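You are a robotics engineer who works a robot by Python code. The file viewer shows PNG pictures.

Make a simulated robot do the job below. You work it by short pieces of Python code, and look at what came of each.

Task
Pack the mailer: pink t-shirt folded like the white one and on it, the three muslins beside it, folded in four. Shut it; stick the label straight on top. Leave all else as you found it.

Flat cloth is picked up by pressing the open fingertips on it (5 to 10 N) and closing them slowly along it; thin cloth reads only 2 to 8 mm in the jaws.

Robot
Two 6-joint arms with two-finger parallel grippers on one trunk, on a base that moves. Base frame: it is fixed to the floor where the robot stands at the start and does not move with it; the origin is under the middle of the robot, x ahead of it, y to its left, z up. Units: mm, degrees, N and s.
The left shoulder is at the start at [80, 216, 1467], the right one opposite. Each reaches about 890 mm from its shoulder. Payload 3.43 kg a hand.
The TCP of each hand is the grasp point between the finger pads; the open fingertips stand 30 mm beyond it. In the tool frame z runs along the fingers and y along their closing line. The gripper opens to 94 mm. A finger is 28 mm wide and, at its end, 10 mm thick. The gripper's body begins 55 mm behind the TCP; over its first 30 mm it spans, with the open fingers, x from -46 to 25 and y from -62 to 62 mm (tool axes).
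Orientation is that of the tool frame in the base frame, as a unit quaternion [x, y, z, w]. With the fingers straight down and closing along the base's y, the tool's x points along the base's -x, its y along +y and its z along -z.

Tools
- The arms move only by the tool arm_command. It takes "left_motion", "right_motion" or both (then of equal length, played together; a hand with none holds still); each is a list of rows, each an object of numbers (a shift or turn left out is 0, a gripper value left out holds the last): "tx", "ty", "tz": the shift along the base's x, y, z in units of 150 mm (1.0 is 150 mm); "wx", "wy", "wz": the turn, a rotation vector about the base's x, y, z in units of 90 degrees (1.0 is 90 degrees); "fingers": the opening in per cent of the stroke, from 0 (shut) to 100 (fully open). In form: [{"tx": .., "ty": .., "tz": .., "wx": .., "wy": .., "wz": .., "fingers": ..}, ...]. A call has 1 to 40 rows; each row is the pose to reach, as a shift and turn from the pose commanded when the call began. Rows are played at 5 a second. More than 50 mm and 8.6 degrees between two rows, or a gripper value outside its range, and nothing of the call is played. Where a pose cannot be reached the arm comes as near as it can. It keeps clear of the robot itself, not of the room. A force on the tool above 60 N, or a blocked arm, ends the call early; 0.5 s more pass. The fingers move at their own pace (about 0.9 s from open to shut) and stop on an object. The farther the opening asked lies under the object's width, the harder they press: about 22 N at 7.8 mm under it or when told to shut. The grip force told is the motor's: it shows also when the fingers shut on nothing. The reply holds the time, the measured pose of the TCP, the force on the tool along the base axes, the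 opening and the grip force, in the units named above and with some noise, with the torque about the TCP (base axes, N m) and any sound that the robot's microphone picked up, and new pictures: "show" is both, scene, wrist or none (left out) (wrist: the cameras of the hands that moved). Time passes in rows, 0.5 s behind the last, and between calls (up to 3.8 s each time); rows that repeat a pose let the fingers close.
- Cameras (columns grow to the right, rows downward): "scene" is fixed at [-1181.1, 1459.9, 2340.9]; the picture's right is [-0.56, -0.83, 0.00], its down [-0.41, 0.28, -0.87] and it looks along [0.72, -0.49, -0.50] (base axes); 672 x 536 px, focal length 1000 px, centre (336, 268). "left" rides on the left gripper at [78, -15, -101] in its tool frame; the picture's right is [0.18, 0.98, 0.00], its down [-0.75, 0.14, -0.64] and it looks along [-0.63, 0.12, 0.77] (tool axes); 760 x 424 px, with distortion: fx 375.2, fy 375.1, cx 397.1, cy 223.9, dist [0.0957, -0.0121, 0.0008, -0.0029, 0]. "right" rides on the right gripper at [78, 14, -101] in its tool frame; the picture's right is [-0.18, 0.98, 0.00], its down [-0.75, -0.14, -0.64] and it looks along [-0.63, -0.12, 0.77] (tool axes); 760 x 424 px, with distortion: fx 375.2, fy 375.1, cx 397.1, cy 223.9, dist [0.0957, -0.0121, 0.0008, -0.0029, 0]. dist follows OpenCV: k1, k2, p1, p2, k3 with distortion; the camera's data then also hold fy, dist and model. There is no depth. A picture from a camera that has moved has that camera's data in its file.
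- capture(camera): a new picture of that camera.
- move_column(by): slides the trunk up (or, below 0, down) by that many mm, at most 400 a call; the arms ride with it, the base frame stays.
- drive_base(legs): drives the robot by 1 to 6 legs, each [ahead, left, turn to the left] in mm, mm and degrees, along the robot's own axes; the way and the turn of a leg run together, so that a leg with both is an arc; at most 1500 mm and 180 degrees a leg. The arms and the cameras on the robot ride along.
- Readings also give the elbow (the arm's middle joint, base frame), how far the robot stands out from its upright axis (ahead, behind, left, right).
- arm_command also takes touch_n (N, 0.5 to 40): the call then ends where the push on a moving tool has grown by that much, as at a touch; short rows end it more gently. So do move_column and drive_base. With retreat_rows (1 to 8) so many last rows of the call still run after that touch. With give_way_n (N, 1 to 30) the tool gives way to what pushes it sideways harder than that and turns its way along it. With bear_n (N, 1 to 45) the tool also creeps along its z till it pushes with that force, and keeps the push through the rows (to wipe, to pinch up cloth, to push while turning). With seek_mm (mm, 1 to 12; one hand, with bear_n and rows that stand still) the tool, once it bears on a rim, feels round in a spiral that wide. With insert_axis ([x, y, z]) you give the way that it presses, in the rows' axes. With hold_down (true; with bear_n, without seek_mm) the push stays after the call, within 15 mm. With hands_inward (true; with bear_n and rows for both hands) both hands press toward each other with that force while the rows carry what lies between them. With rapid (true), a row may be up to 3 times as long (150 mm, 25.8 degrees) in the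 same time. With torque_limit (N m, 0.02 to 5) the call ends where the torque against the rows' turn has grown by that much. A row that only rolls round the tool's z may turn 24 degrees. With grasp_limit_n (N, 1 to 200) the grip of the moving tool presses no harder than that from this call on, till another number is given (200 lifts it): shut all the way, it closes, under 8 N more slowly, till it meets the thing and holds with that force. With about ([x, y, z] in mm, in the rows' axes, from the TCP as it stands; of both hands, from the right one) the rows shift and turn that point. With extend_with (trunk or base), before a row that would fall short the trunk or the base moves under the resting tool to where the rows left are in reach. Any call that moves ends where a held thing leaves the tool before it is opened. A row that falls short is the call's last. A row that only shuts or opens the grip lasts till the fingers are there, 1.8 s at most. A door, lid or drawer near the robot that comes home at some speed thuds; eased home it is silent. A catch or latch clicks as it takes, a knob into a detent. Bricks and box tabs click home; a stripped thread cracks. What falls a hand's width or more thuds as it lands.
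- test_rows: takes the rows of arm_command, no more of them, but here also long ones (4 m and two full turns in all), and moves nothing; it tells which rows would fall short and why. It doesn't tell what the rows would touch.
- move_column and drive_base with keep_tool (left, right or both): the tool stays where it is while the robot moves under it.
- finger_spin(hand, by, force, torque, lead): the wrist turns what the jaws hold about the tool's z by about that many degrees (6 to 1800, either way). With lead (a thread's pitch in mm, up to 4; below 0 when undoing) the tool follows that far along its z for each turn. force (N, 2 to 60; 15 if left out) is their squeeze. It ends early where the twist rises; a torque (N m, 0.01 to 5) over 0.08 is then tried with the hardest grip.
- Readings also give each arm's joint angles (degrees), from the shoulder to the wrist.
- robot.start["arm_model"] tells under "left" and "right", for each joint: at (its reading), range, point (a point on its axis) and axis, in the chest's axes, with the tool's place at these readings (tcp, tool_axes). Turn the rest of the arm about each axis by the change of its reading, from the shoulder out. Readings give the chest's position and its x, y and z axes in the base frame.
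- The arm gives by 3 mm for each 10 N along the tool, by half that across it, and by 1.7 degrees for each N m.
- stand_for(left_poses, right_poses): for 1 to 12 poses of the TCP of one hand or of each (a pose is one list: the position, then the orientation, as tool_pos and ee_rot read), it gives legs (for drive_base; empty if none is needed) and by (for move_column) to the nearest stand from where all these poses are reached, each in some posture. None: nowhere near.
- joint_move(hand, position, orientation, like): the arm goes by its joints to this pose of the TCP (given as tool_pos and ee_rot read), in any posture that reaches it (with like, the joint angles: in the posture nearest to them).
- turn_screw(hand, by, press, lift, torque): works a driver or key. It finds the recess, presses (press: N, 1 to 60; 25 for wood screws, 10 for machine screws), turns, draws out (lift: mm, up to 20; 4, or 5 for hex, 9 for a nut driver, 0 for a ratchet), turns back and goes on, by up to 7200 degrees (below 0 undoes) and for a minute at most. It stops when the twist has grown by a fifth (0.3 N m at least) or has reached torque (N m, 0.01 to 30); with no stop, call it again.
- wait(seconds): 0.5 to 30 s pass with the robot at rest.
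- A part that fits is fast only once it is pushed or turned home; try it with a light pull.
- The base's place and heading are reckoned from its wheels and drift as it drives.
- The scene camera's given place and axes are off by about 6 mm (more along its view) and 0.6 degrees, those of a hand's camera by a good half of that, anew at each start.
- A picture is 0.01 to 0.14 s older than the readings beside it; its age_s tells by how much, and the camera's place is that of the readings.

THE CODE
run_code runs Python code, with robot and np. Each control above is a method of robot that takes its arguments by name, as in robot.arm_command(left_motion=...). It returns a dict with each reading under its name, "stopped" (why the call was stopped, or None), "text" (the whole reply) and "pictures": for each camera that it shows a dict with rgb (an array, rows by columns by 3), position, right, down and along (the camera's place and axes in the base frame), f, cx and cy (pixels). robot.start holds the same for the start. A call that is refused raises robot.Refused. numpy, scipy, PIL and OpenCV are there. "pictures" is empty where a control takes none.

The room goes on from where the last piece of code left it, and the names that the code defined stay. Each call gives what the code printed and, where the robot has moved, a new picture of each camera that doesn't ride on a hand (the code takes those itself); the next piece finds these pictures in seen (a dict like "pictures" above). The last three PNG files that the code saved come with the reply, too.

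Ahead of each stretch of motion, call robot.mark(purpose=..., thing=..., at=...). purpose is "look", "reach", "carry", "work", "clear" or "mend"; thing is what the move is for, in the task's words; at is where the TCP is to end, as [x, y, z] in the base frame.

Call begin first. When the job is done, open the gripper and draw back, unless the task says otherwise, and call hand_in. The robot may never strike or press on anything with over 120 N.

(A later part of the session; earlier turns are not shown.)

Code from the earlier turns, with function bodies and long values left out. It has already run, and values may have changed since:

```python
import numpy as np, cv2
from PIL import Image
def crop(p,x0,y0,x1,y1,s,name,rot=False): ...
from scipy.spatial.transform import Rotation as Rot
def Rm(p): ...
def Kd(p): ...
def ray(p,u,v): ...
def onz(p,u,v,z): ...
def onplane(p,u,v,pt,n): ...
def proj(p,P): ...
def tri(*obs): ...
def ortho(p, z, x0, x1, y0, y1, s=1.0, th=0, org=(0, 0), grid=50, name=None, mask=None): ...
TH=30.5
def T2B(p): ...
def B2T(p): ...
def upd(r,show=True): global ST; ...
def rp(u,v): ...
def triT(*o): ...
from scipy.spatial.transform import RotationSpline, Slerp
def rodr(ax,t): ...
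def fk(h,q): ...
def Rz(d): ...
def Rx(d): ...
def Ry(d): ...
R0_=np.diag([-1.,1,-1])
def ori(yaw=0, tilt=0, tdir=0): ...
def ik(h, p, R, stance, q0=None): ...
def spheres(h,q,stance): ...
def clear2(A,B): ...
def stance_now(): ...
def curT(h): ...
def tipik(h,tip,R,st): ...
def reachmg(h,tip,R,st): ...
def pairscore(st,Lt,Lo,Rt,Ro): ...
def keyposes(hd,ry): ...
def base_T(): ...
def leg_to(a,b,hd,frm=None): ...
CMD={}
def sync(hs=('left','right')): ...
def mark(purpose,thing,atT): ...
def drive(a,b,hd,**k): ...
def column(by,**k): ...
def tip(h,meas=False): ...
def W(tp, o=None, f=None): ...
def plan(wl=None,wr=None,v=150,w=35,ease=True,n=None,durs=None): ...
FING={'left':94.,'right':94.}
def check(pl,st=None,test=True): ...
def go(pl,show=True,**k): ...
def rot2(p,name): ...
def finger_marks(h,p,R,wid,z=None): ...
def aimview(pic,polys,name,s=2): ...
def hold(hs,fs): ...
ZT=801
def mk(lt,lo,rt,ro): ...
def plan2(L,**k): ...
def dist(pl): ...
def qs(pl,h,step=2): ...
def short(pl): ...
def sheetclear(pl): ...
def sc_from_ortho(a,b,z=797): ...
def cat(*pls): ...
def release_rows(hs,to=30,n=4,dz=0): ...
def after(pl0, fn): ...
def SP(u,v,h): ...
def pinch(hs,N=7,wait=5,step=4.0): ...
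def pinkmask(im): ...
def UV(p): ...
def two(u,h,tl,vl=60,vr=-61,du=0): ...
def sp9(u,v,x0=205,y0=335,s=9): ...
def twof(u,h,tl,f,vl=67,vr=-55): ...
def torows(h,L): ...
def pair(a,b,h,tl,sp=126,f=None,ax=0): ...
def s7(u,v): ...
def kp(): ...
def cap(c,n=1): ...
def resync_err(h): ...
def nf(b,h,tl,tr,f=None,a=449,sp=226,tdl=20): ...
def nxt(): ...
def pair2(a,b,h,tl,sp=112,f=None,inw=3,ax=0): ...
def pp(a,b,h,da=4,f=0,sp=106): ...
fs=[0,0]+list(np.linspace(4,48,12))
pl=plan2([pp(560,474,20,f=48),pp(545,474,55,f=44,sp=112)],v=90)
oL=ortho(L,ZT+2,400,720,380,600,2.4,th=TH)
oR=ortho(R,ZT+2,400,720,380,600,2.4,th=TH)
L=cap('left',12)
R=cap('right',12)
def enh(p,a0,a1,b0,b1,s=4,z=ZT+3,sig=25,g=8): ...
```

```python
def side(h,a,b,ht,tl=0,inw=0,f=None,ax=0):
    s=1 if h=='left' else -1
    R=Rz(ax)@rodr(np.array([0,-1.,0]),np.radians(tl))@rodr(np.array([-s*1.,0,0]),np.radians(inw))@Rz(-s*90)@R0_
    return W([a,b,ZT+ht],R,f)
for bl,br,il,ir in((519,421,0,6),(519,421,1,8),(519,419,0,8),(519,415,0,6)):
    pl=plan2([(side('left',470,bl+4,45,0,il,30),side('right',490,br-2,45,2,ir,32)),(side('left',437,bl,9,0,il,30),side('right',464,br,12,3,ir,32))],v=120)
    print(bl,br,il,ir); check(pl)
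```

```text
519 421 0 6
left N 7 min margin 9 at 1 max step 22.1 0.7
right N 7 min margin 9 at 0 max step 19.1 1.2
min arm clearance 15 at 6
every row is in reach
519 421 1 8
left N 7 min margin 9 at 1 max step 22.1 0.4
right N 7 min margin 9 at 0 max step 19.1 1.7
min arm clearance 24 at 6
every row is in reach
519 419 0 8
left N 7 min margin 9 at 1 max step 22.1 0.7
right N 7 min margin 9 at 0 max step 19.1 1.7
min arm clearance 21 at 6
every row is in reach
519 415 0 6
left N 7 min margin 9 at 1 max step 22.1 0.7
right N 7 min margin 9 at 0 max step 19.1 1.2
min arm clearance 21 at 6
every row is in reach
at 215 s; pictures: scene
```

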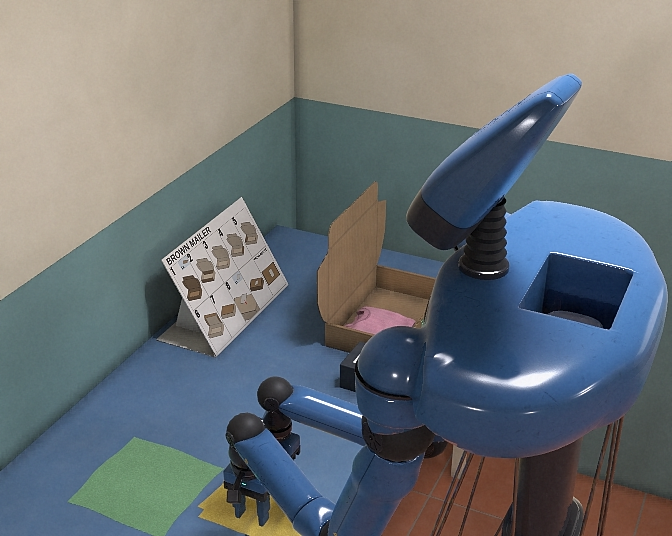

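```python
pl=plan2([(side('left',470,523,42,0,0,30),side('right',490,415,46,2,7,32)),(side('left',437,519,8,0,0,30),side('right',464,415,30,3,7,32))],v=120)
mark('mend','yellow muslin',[455,516,ZT+32]); r=go(pl,show=False)
pl0={'left':[(CMD['left'][0],CMD['left'][1],30)]*3}
pl1=plan([side('left',455,516,8,0,0,30)],None,v=20)
r=go(cat(pl0,pl1),bear_n=3)
L=cap('left',4); R=cap('right',4); rot2(L,'l.png'); rot2(R,'r.png')
oL=ortho(L,ZT+2,400,620,380,600,2.4,th=TH); oR=ortho(R,ZT+2,400,620,380,600,2.4,th=TH)
Image.fromarray(np.hstack([oL,oR])).save('o.png')
```

```text
>> ["left joints allow a turn about the tool's z of: [120.0, -220.0]", "right joints allow a turn about the tool's z of: [130.0, -90.0]"]
t 219.5 stopped None base [-196.6, 483.9, 30.8] chest [-199.6, 485.4, 1385.7]
  left T [455.5 516.  832.6] F [-0.2  0.1  2.9] w 30.8 gf 0.0 q [-35.9, 2.8, 0.0, 96.0, 0.3, -99.2, -54.2]
  right T [462.6 410.8 858.5] F [ 0.1 -0.5 -0.4] w 32.9 gf 0.1 q [-15.2, -7.1, 0.0, 111.0, 6.3, -99.3, -73.7]
  >> ["left joints allow a turn about the tool's z of: [110.0, -220.0]"]
at 220 s; pictures: scene, l.png, r.png, o.png
```

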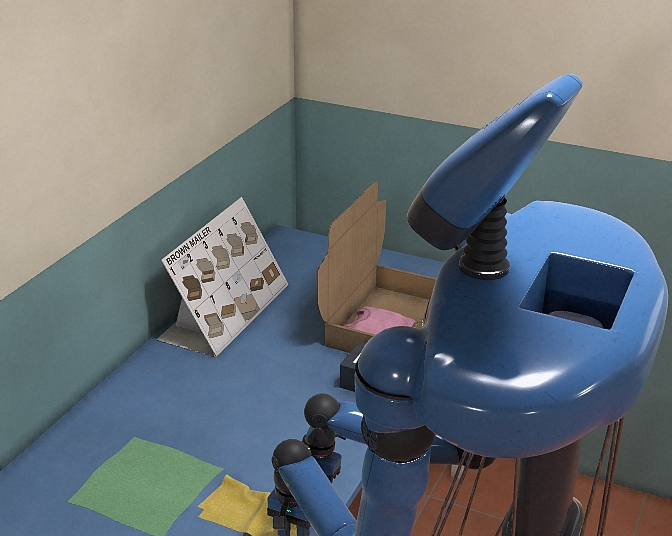

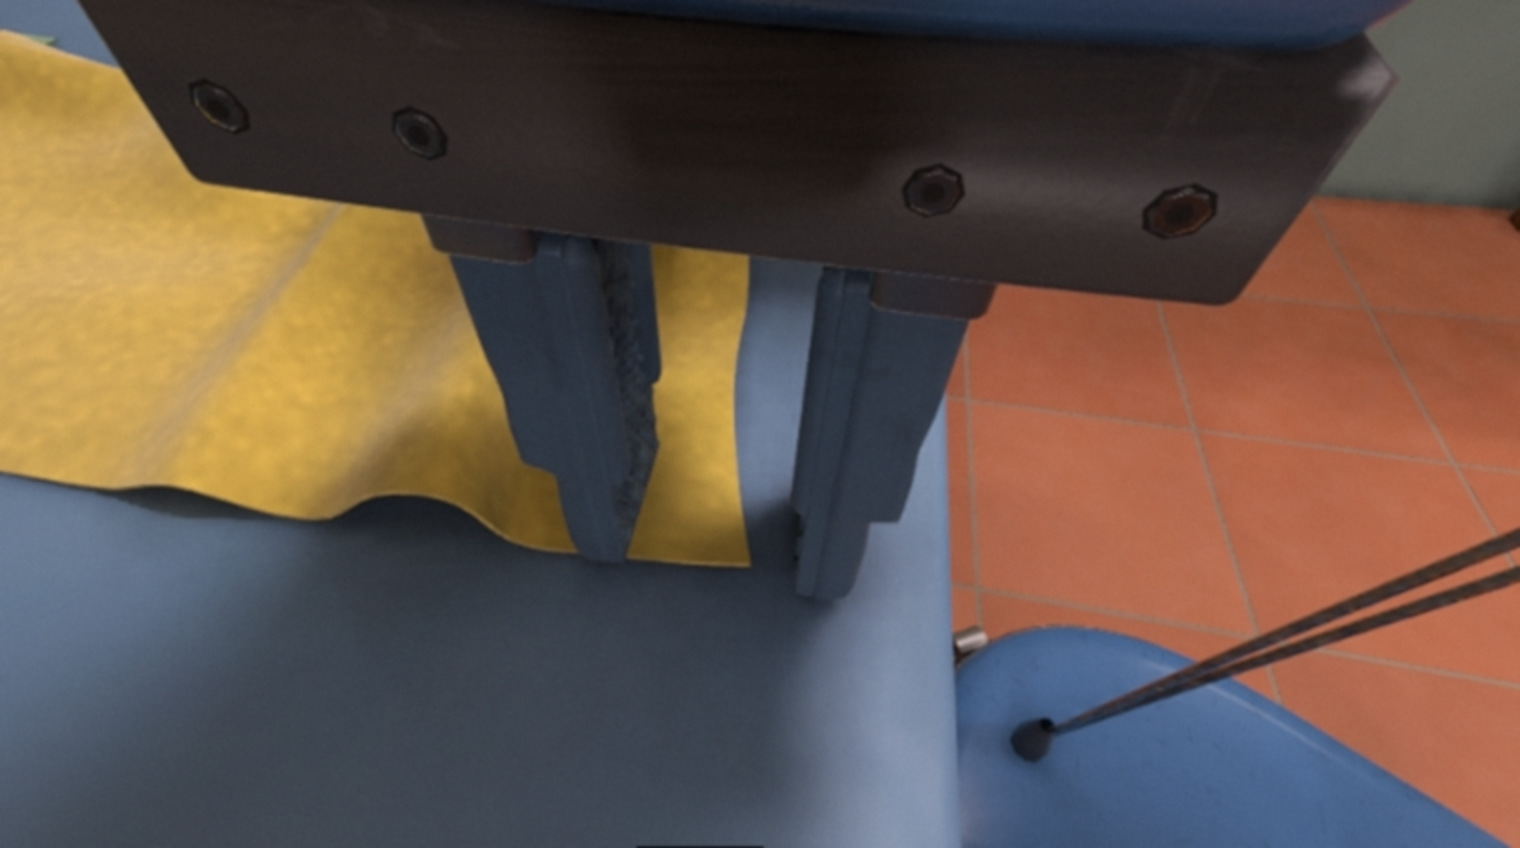

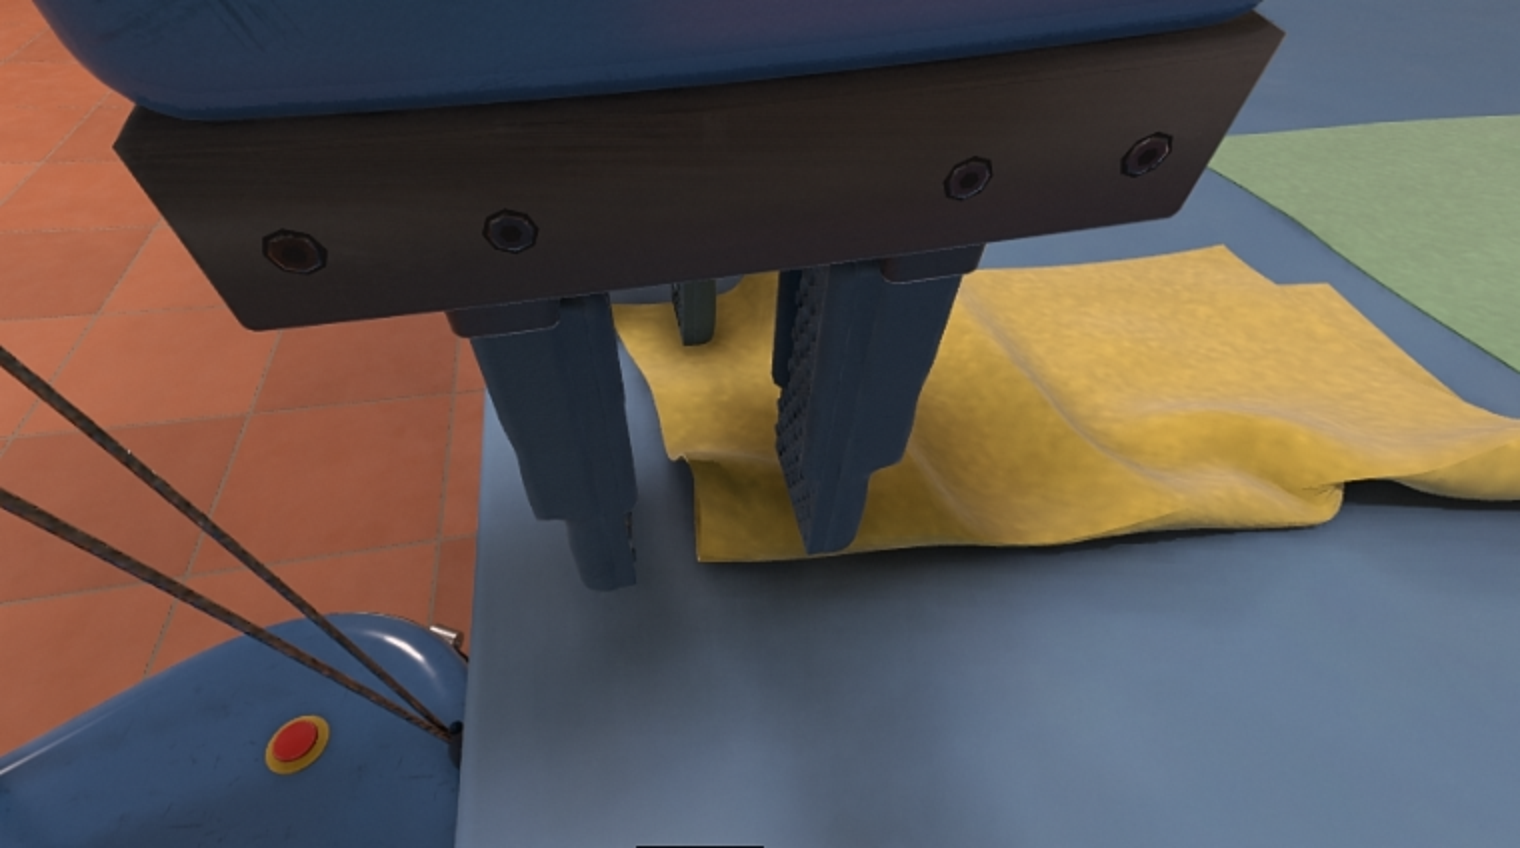

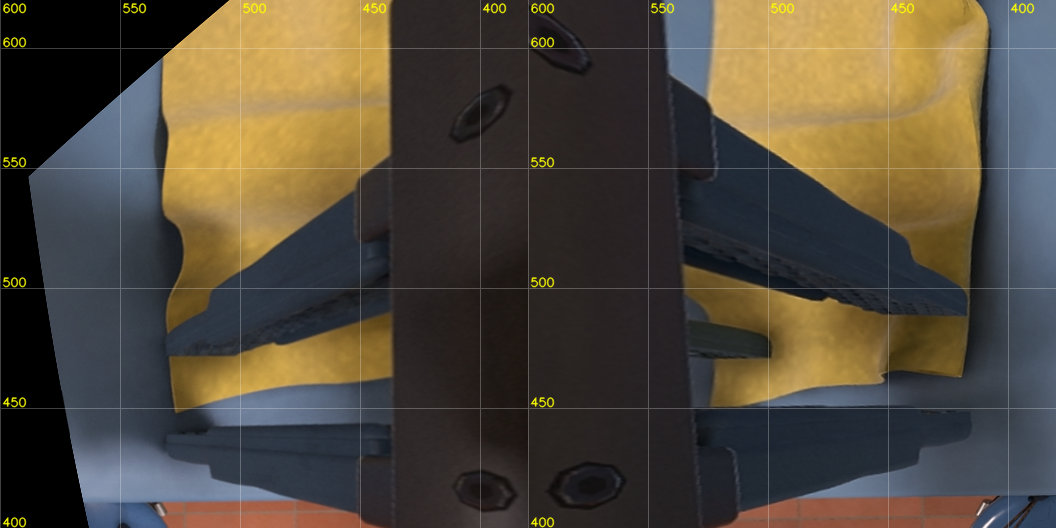

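```python
print([B2T(onz(R,*rp(u,v),ZT+2)) for u,v in((1223,246),(1327,284),(700,561))])
pl=plan([side('left',459,503,0,0,0,30)],[side('right',466,404,30,3,7,32)],v=20)
# keep the left at its pressed height
z0=CMD['left'][0][2]; pl['left']=[(np.r_[p[:2],z0],Rm,f) for p,Rm,f in pl['left']]
print(short(pl))
mark('mend','yellow muslin',[459,503,ZT+32]); r=go(pl)
L=cap('left',4); R=cap('right',4); rot2(L,'l.png'); rot2(R,'r.png')
oL=ortho(L,ZT+2,400,620,380,600,2.4,th=TH); oR=ortho(R,ZT+2,400,620,380,600,2.4,th=TH)
Image.fromarray(np.hstack([oL,oR])).save('o.png')
```

```text
[array([669.9, 525.1, 803. ]), array([686.4, 497.5, 803. ]), array([463.3, 419.5, 803. ])]
every row is in reach
t 221.0 stopped None base [-196.6, 483.9, 30.8] chest [-199.6, 485.4, 1385.7]
  left T [458.7 503.2 832.4] F [-0.4  2.   2.1] w 31.1 gf 0.1 q [-37.5, 4.2, 0.0, 94.3, -0.3, -98.6, -52.7]
  right T [464.2 399.9 858.9] F [-0.6  0.6 -0.7] w 32.9 gf 0.1 q [-13.1, -7.3, 0.0, 111.2, 6.5, -99.5, -75.7]
  >> ["left joints allow a turn about the tool's z of: [120.0, -220.0]", "right joints allow a turn about the tool's z of: [140.0, -90.0]"]
at 221 s; pictures: scene, l.png, r.png, o.png
```

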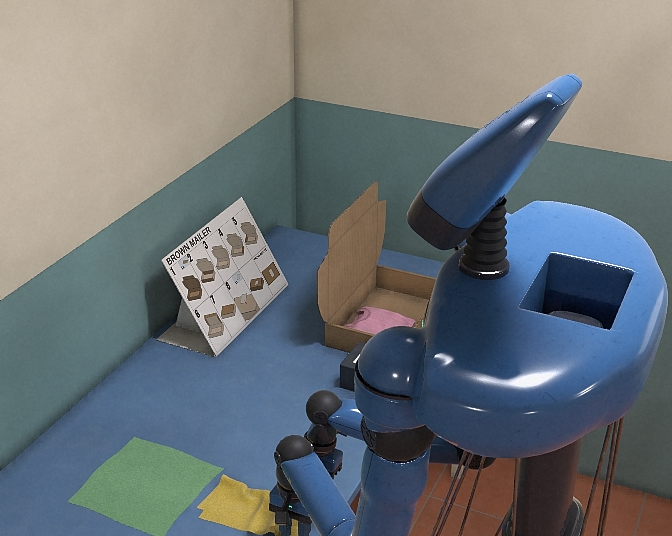

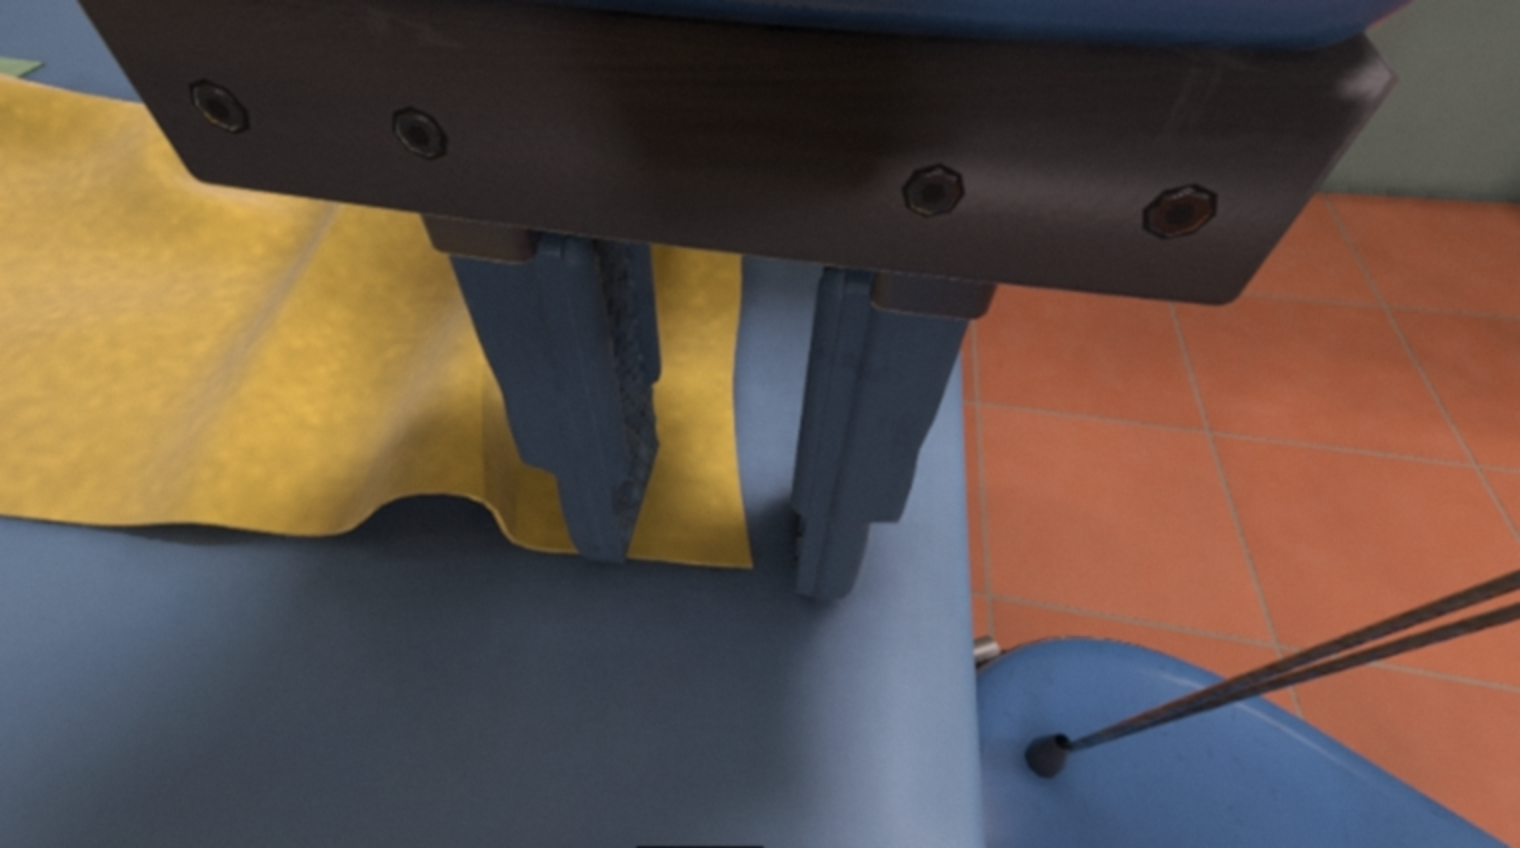

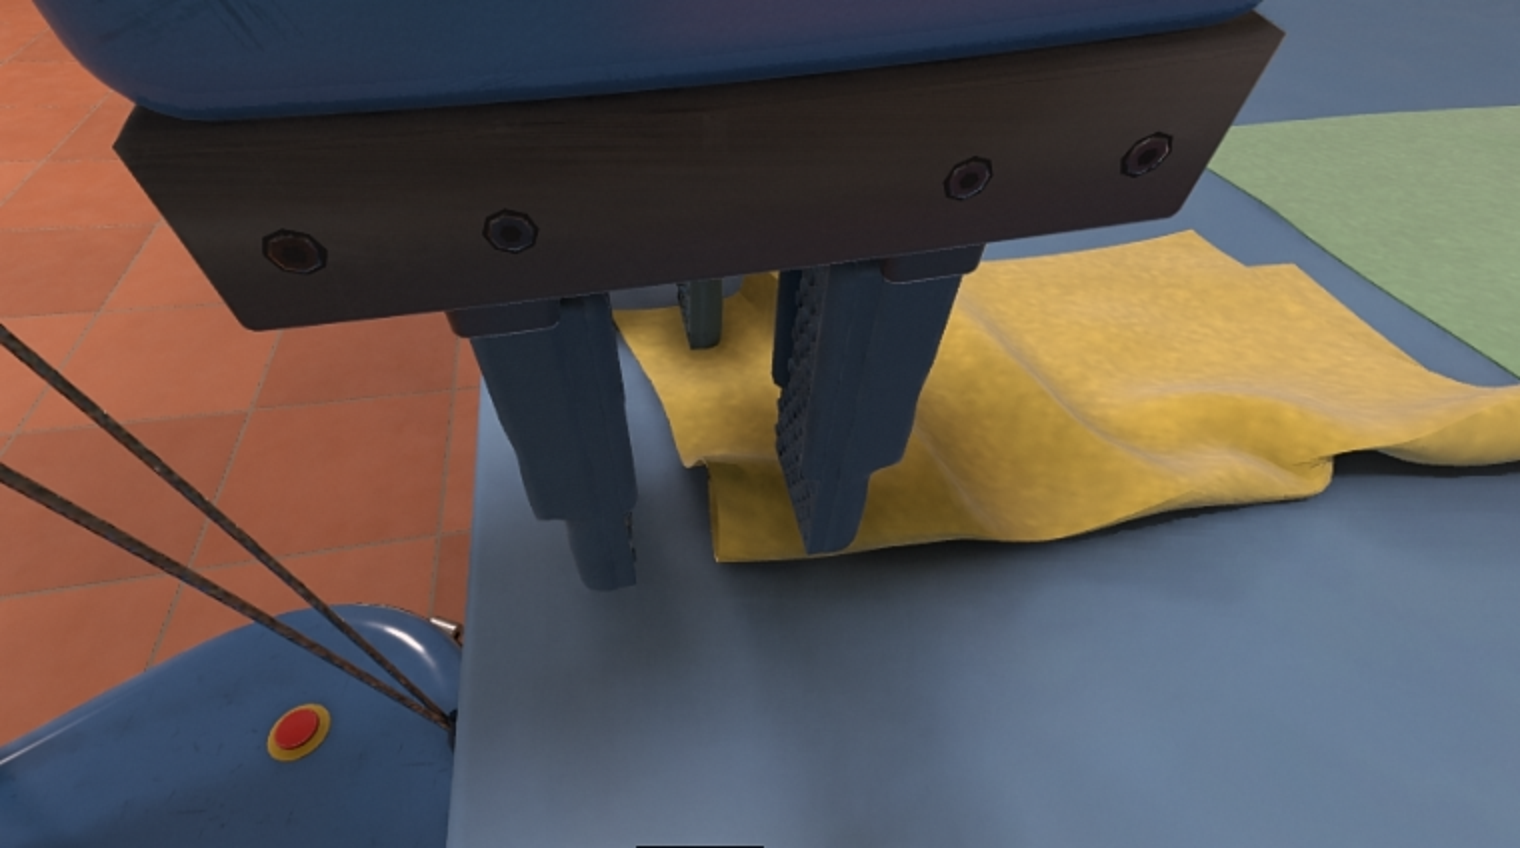

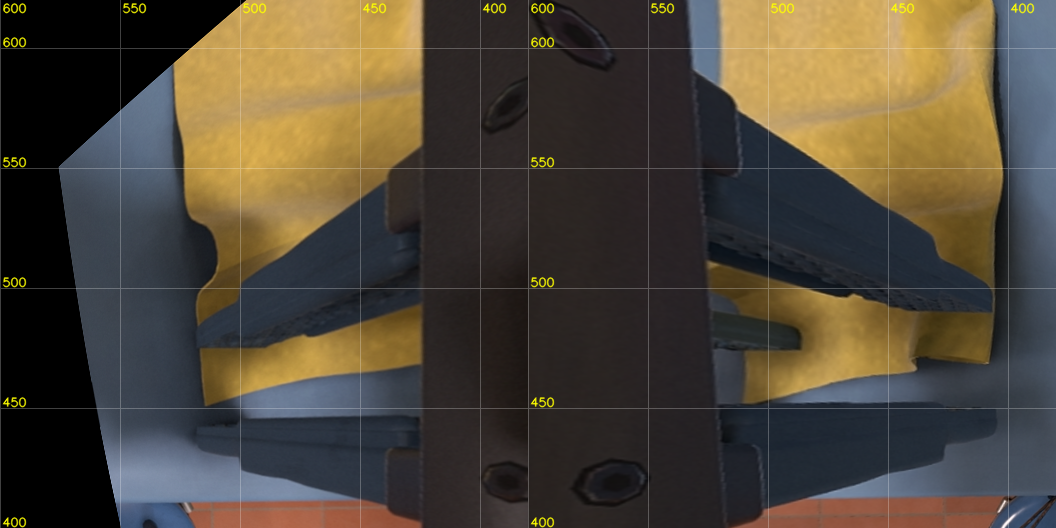

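```python
def edge_rows(h,tl1,sign=1,step=3,wait=2,inw=0,ax=0,extra=0):
    # one-sided closing: the finger on the cloth (side 'sign' along ax) stays where it is
    p,R0=CMD[h]; t0=p+30*R0[:,2]; w0=FING[h]; d=Rz(ax)@np.array([sign*1.,0,0])
    R1=side(h,0,0,0,tl1,inw,ax=ax)[1] if tl1 is not None else R0
    sl=Slerp([0,1],Rot.from_matrix([R0,R1])); rows=[]
    for i in range(wait):
        Rm=sl((i+1)/wait).as_matrix(); rows.append((t0-30*Rm[:,2],Rm,w0))
    n=int(np.ceil((w0-9)/step)); ws=list(np.linspace(w0,9,n+1)[1:])+[0,0,0,0]
    for k,w in enumerate(ws):
        wl=([w0]+ws)[k]  # the jaws lag the arm by about a row
        t=t0+d*((w0-max(wl,4))/2); rows.append((t-30*R1[:,2],R1,w))
    return rows
pl={'left':edge_rows('left',4,wait=3)}
print(short(pl))
mark('reach','yellow muslin',[472,503,ZT+32]); r=go(pl,bear_n=8)
L=cap('left',4); R=cap('right',4); rot2(L,'l.png'); rot2(R,'r.png')
```

```text
every row is in reach
t 223.9 stopped None base [-196.6, 483.9, 30.8] chest [-200.5, 485.1, 1385.7]
  left T [469.4 502.1 831.5] F [-1.6  0.1  8. ] w 2.4 gf 2.3 q [-37.8, 3.7, 0.0, 94.6, -2.5, -94.8, -52.4]
  right T [463.7 400.2 859.2] F [-0.3 -0.1 -1. ] w 32.9 gf 0.1 q [-13.2, -7.3, 0.0, 111.2, 6.4, -99.5, -75.7]
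  >> ["left joints allow a turn about the tool's z of: [120.0, -220.0]"]
at 224 s; pictures: scene, l.png, r.png
```

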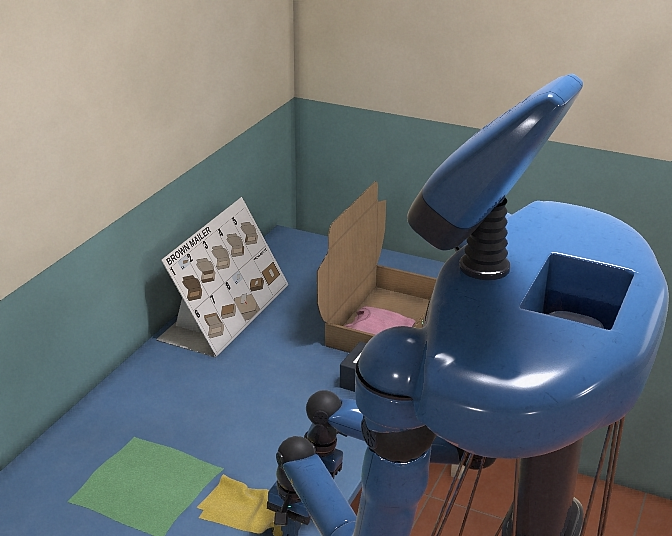

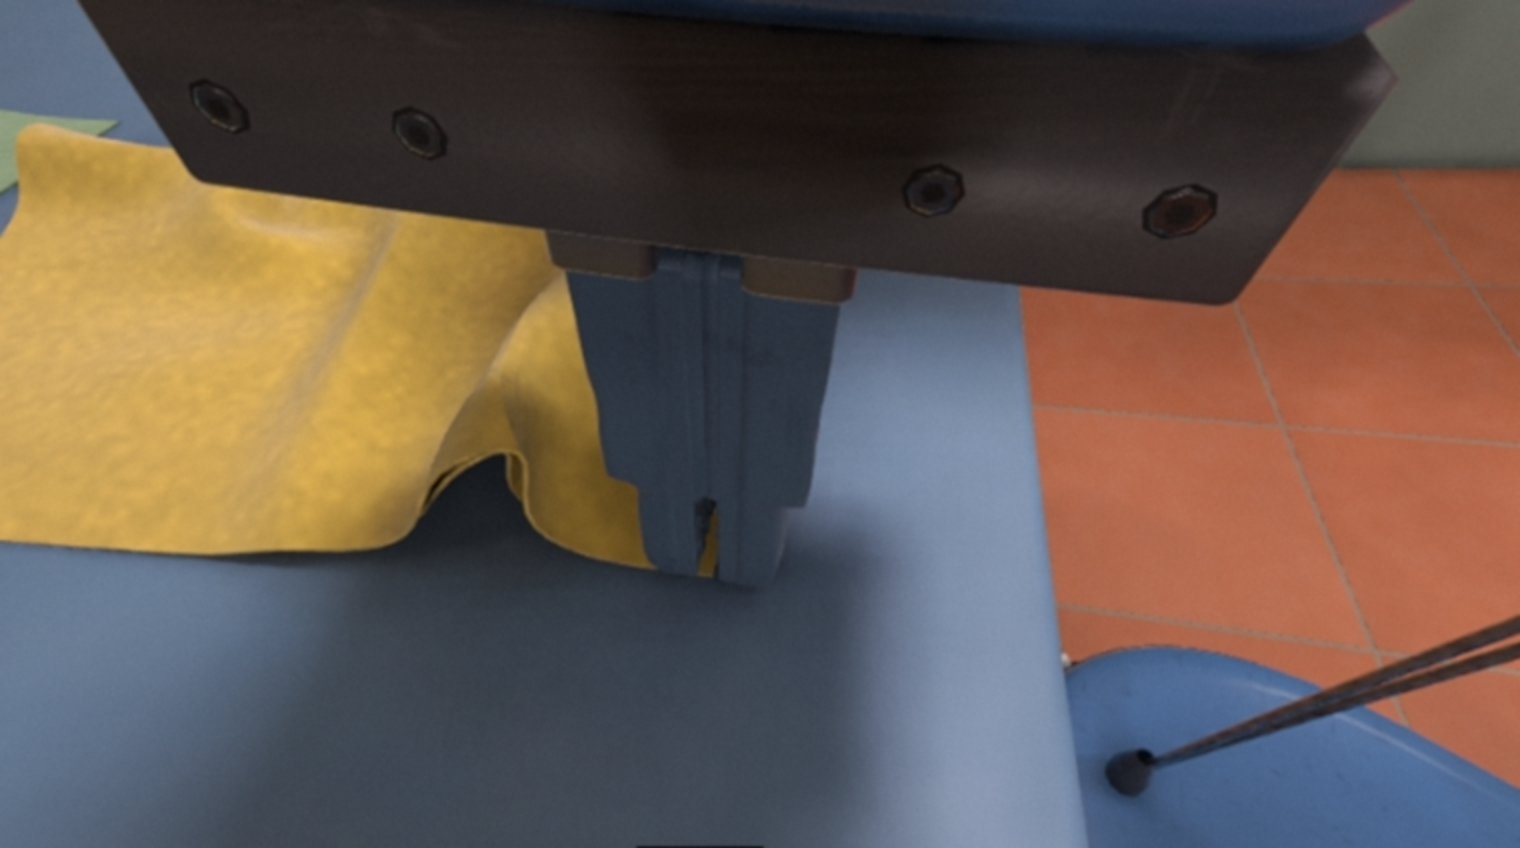

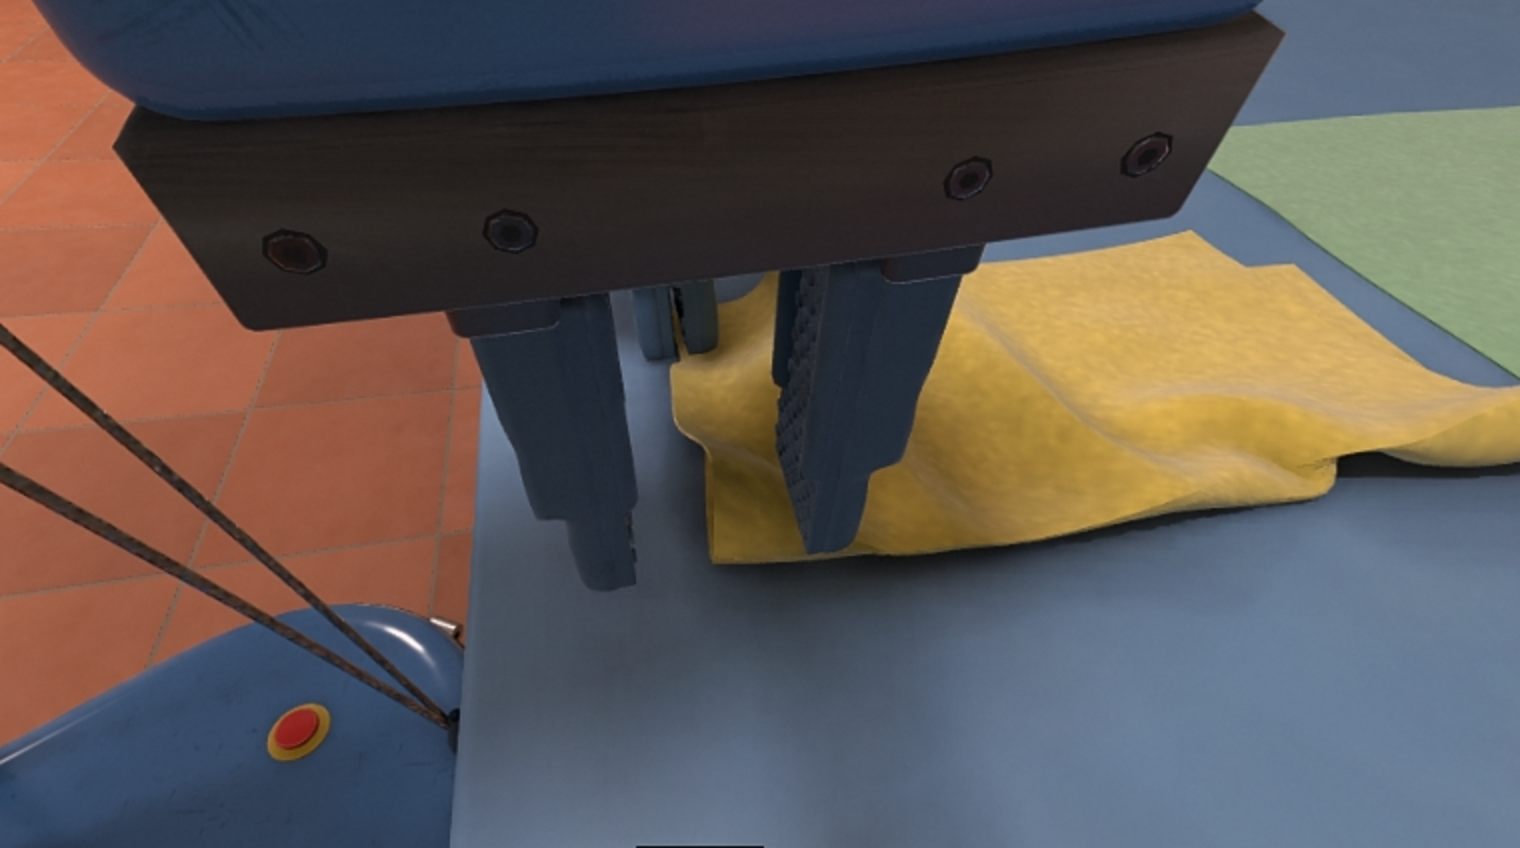

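```python
pl=plan2([(side('left',471,504,6,4,5,0),side('right',472,405,24,3,7,36)),(side('left',471,505,6,4,6,0),side('right',474,413,8,3,6,36))],v=50)
check(pl)
mark('reach','yellow muslin',[474,413,ZT+32]); r=go(pl,show=False)
L=cap('left',4); R=cap('right',4); rot2(L,'l.png'); rot2(R,'r.png')
```

```text
left N 5 min margin 21 at 0 max step 4.0 3.2
right N 5 min margin 16 at 0 max step 7.1 0.4
min arm clearance 20 at 0
every row is in reach
  >> ["left joints allow a turn about the tool's z of: [110.0, -220.0]", "right joints allow a turn about the tool's z of: [150.0, -90.0]", 'stopped in row 4 (left hand): the held thing left the tool; the commanded pose is now the measured one']
at 225 s; pictures: scene, l.png, r.png
```

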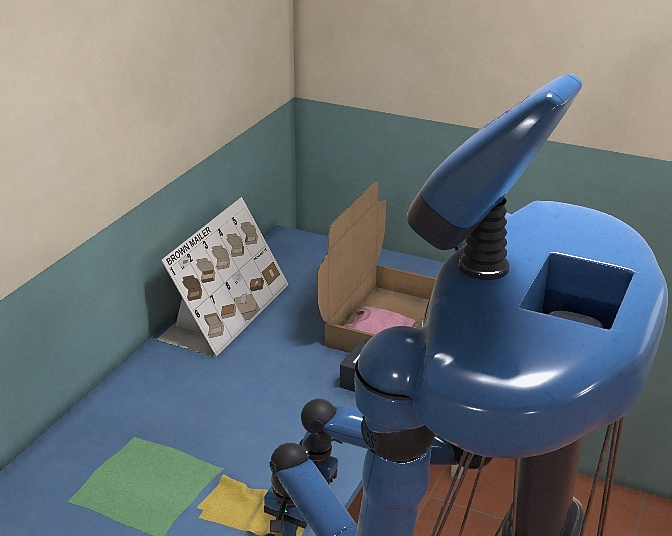

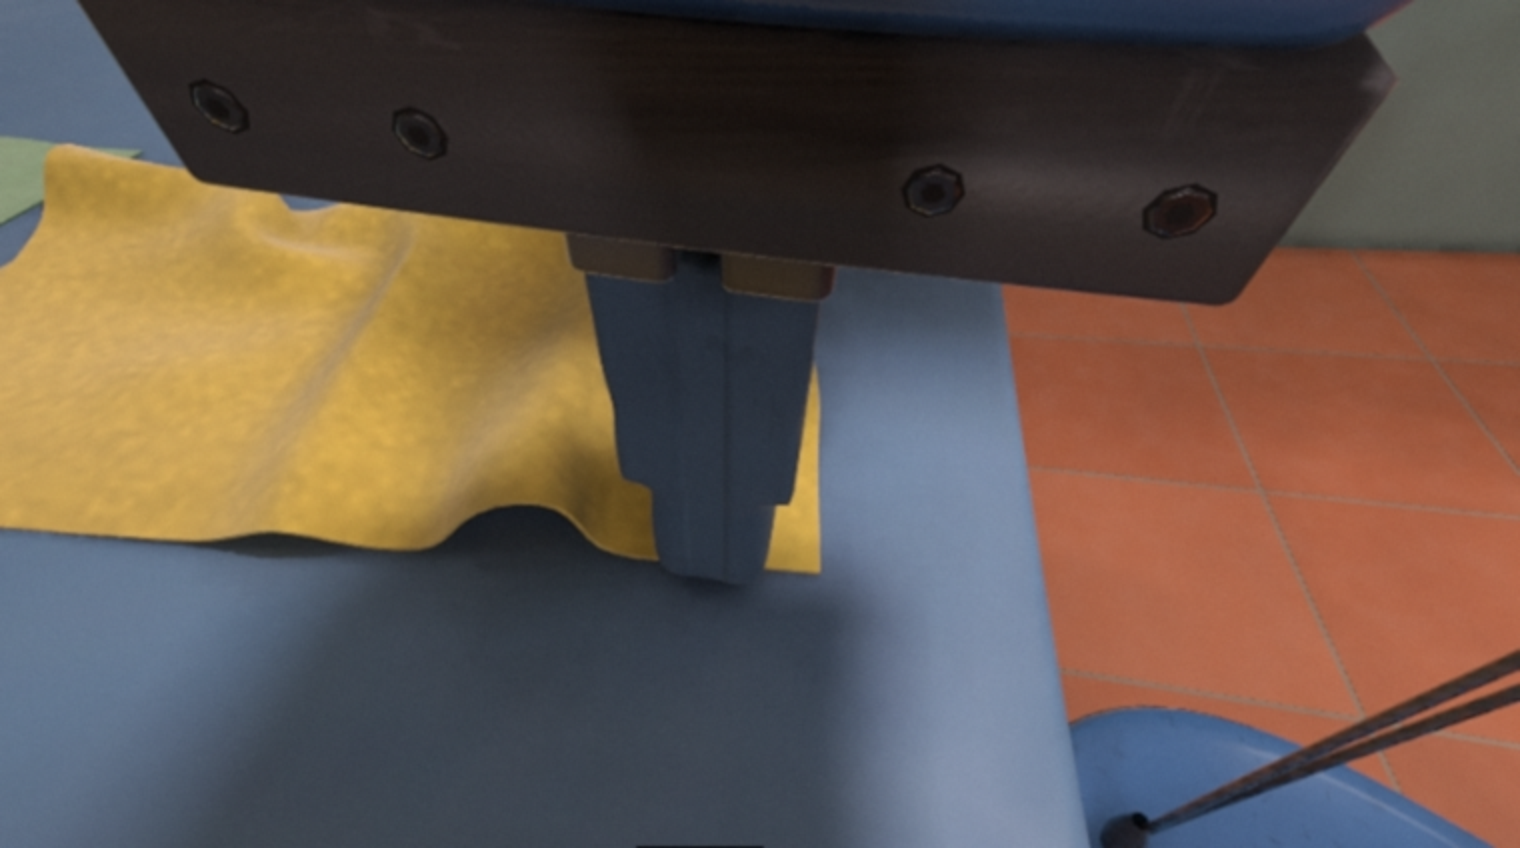

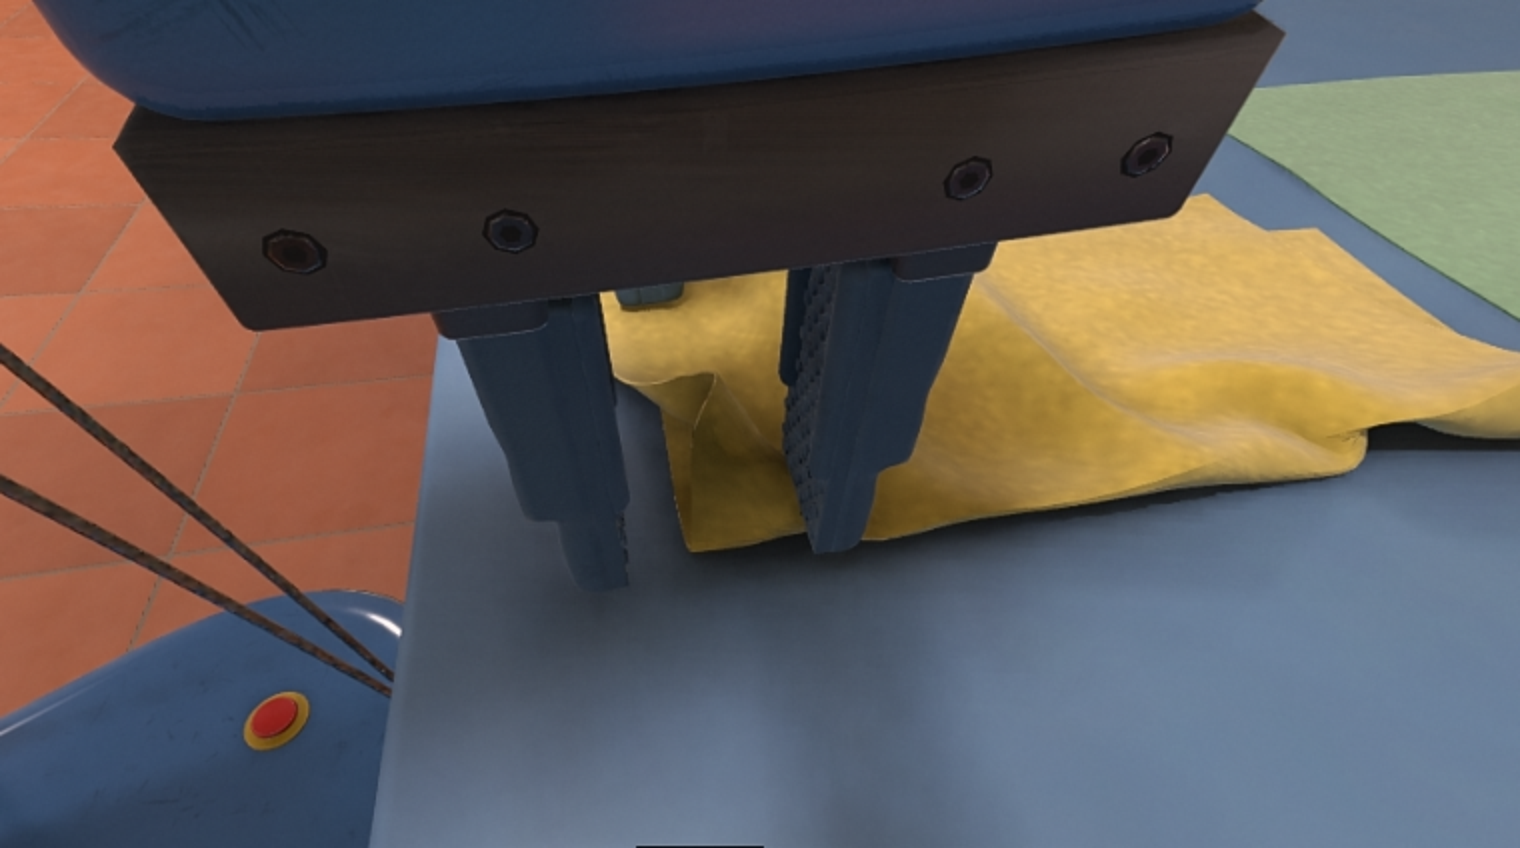

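```python
def edge_rows(h,tl0,tl1,sign=1,step=3,wait=3,inw=0,ax=0,share=1.0):
    # one-sided closing: the finger on the cloth stays; the tilt grows as the jaws close so both tips stay down
    p,R0=CMD[h]; t0=p+30*R0[:,2]; w0=FING[h]; d=Rz(ax)@np.array([sign*1.,0,0])
    rows=[(p,R0,w0)]*wait
    n=int(np.ceil((w0-9)/step)); ws=list(np.linspace(w0,9,n+1)[1:])+[0,0,0,0,0]
    for k,w in enumerate(ws):
        wl=max(([w0]+ws)[k],4); u=((w0+6)/(max(wl,9)+6)-1)/((w0+6)/15-1)
        Rm=side(h,0,0,0,sign*(tl0+(tl1-tl0)*u),inw,ax=ax)[1]
        t=t0+d*share*((w0-wl)/2); rows.append((t-30*Rm[:,2],Rm,w))
    return rows
print(tip('left',True),tip('right',True),FING)
FING['left']=0
pl=plan2([(side('left',466,514,14,3,4,14),side('right',473,410,12,3,5,36)),(side('left',461,524,14,1.5,2,34),side('right',474,414,7,2,1.5,36))],v=40)
check(pl)
mark('mend','yellow muslin',[486,414,ZT+32]); r=go(pl,show=False)
r=go({'right':edge_rows('right',2,4,inw=1.5,share=.8)},bear_n=8)
L=cap('left',4); R=cap('right',4); rot2(L,'l.png'); rot2(R,'r.png')
```

```text
[471.2 505.8 803.7] [473.7 410.  811.2] {'left': np.float64(0.0), 'right': np.float64(36.0)}
left N 6 min margin 16 at 5 max step 5.8 1.1
right N 6 min margin 17 at 4 max step 4.0 1.6
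min arm clearance 23 at 0
every row is in reach
  >> ["left joints allow a turn about the tool's z of: [110.0, -150.0]", "right joints allow a turn about the tool's z of: [240.0, -100.0]"]
t 230.2 stopped None base [-196.6, 483.9, 30.8] chest [-200.5, 485.0, 1385.7]
  left T [459.2 525.  845.3] F [ 1.3 -1.7  0.8] w 33.6 gf 0.1 q [-34.1, 1.1, 0.0, 100.2, 0.8, -98.9, -55.9]
  right T [484.7 413.8 831.9] F [-1.9  0.1  8. ] w 8.8 gf 22.2 q [-18.3, -3.8, 0.0, 103.0, 0.1, -94.7, -71.9]
  >> ["right joints allow a turn about the tool's z of: [240.0, -100.0]"]
at 230 s; pictures: scene, l.png, r.png
```

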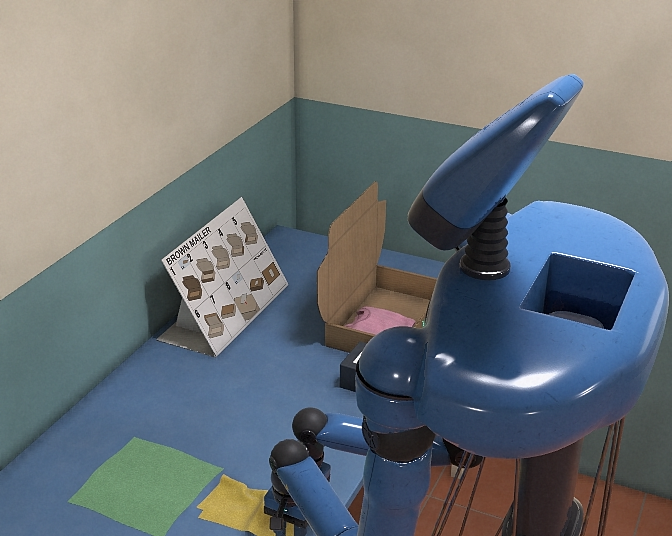

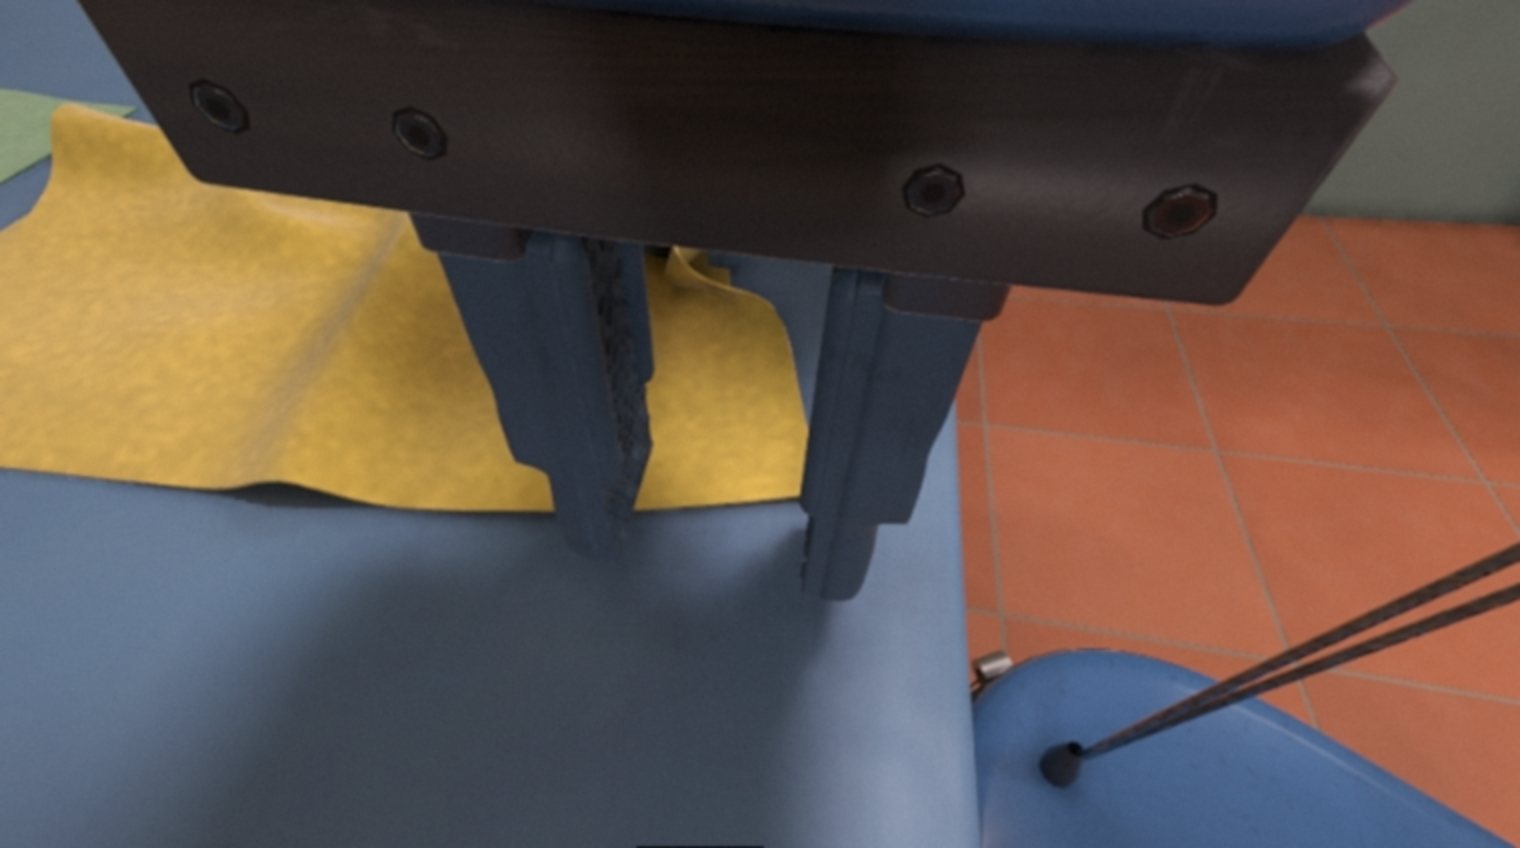

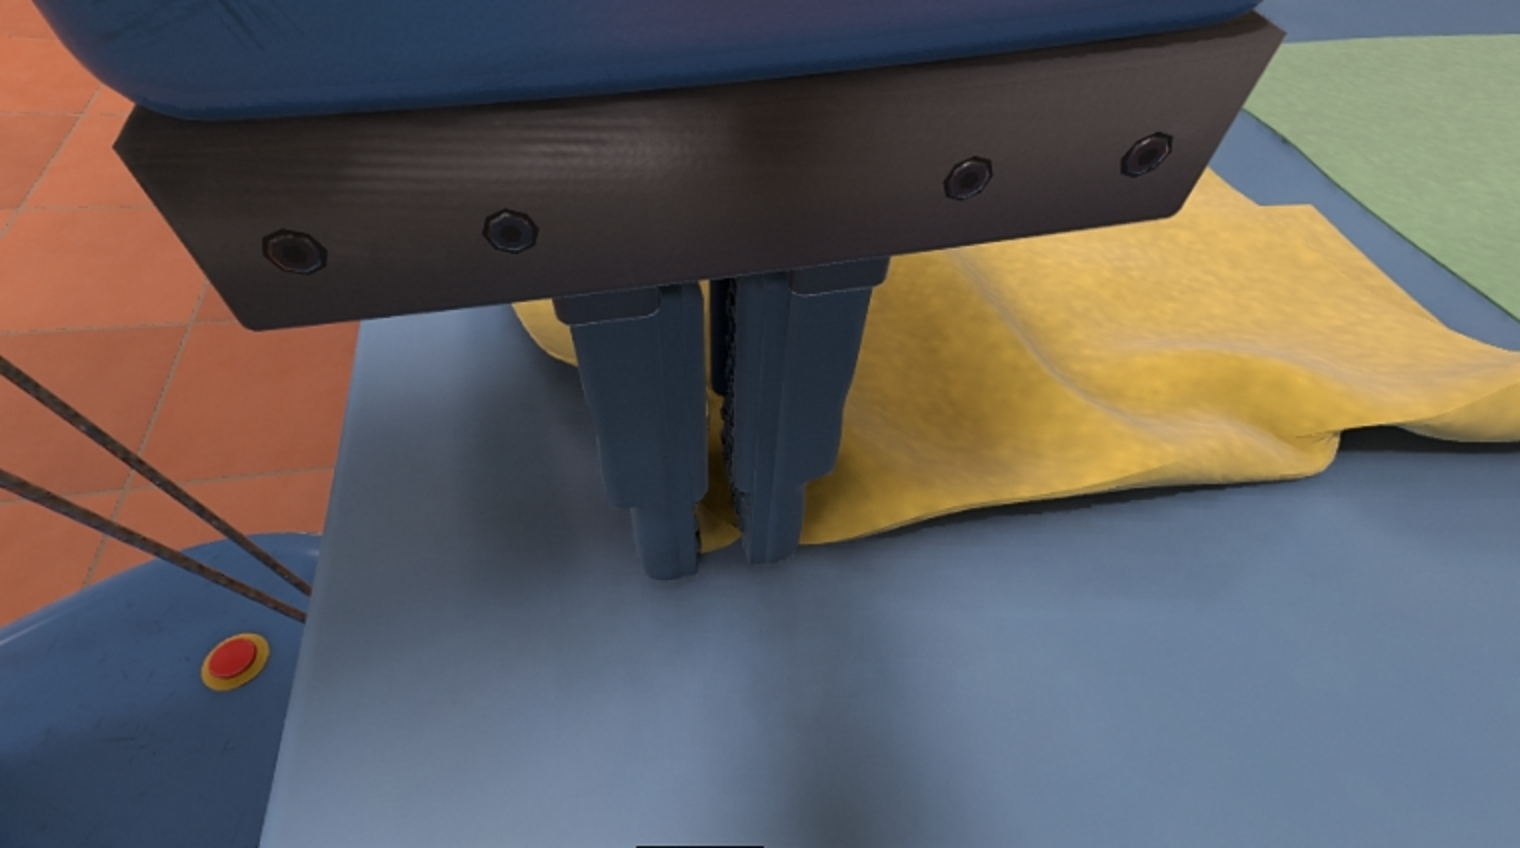

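```python
oL=ortho(L,ZT+2,400,620,380,600,3,th=TH,name='o.png')
for u,v in((800,496),(640,510),(400,508),(810,435),(790,340),(770,300),(0,466)): print(B2T(onz(L,*rp(u,v),ZT+2)))
```

```text
[445.5 508.5 803. ]
[480.  518.3 803. ]
[532.5 526.4 803. ]
[445.2 490.5 803. ]
[454.1 458.4 803. ]
[461.8 443.  803. ]
[624.4 529.6 803. ]
at 230 s; pictures: o.png
```

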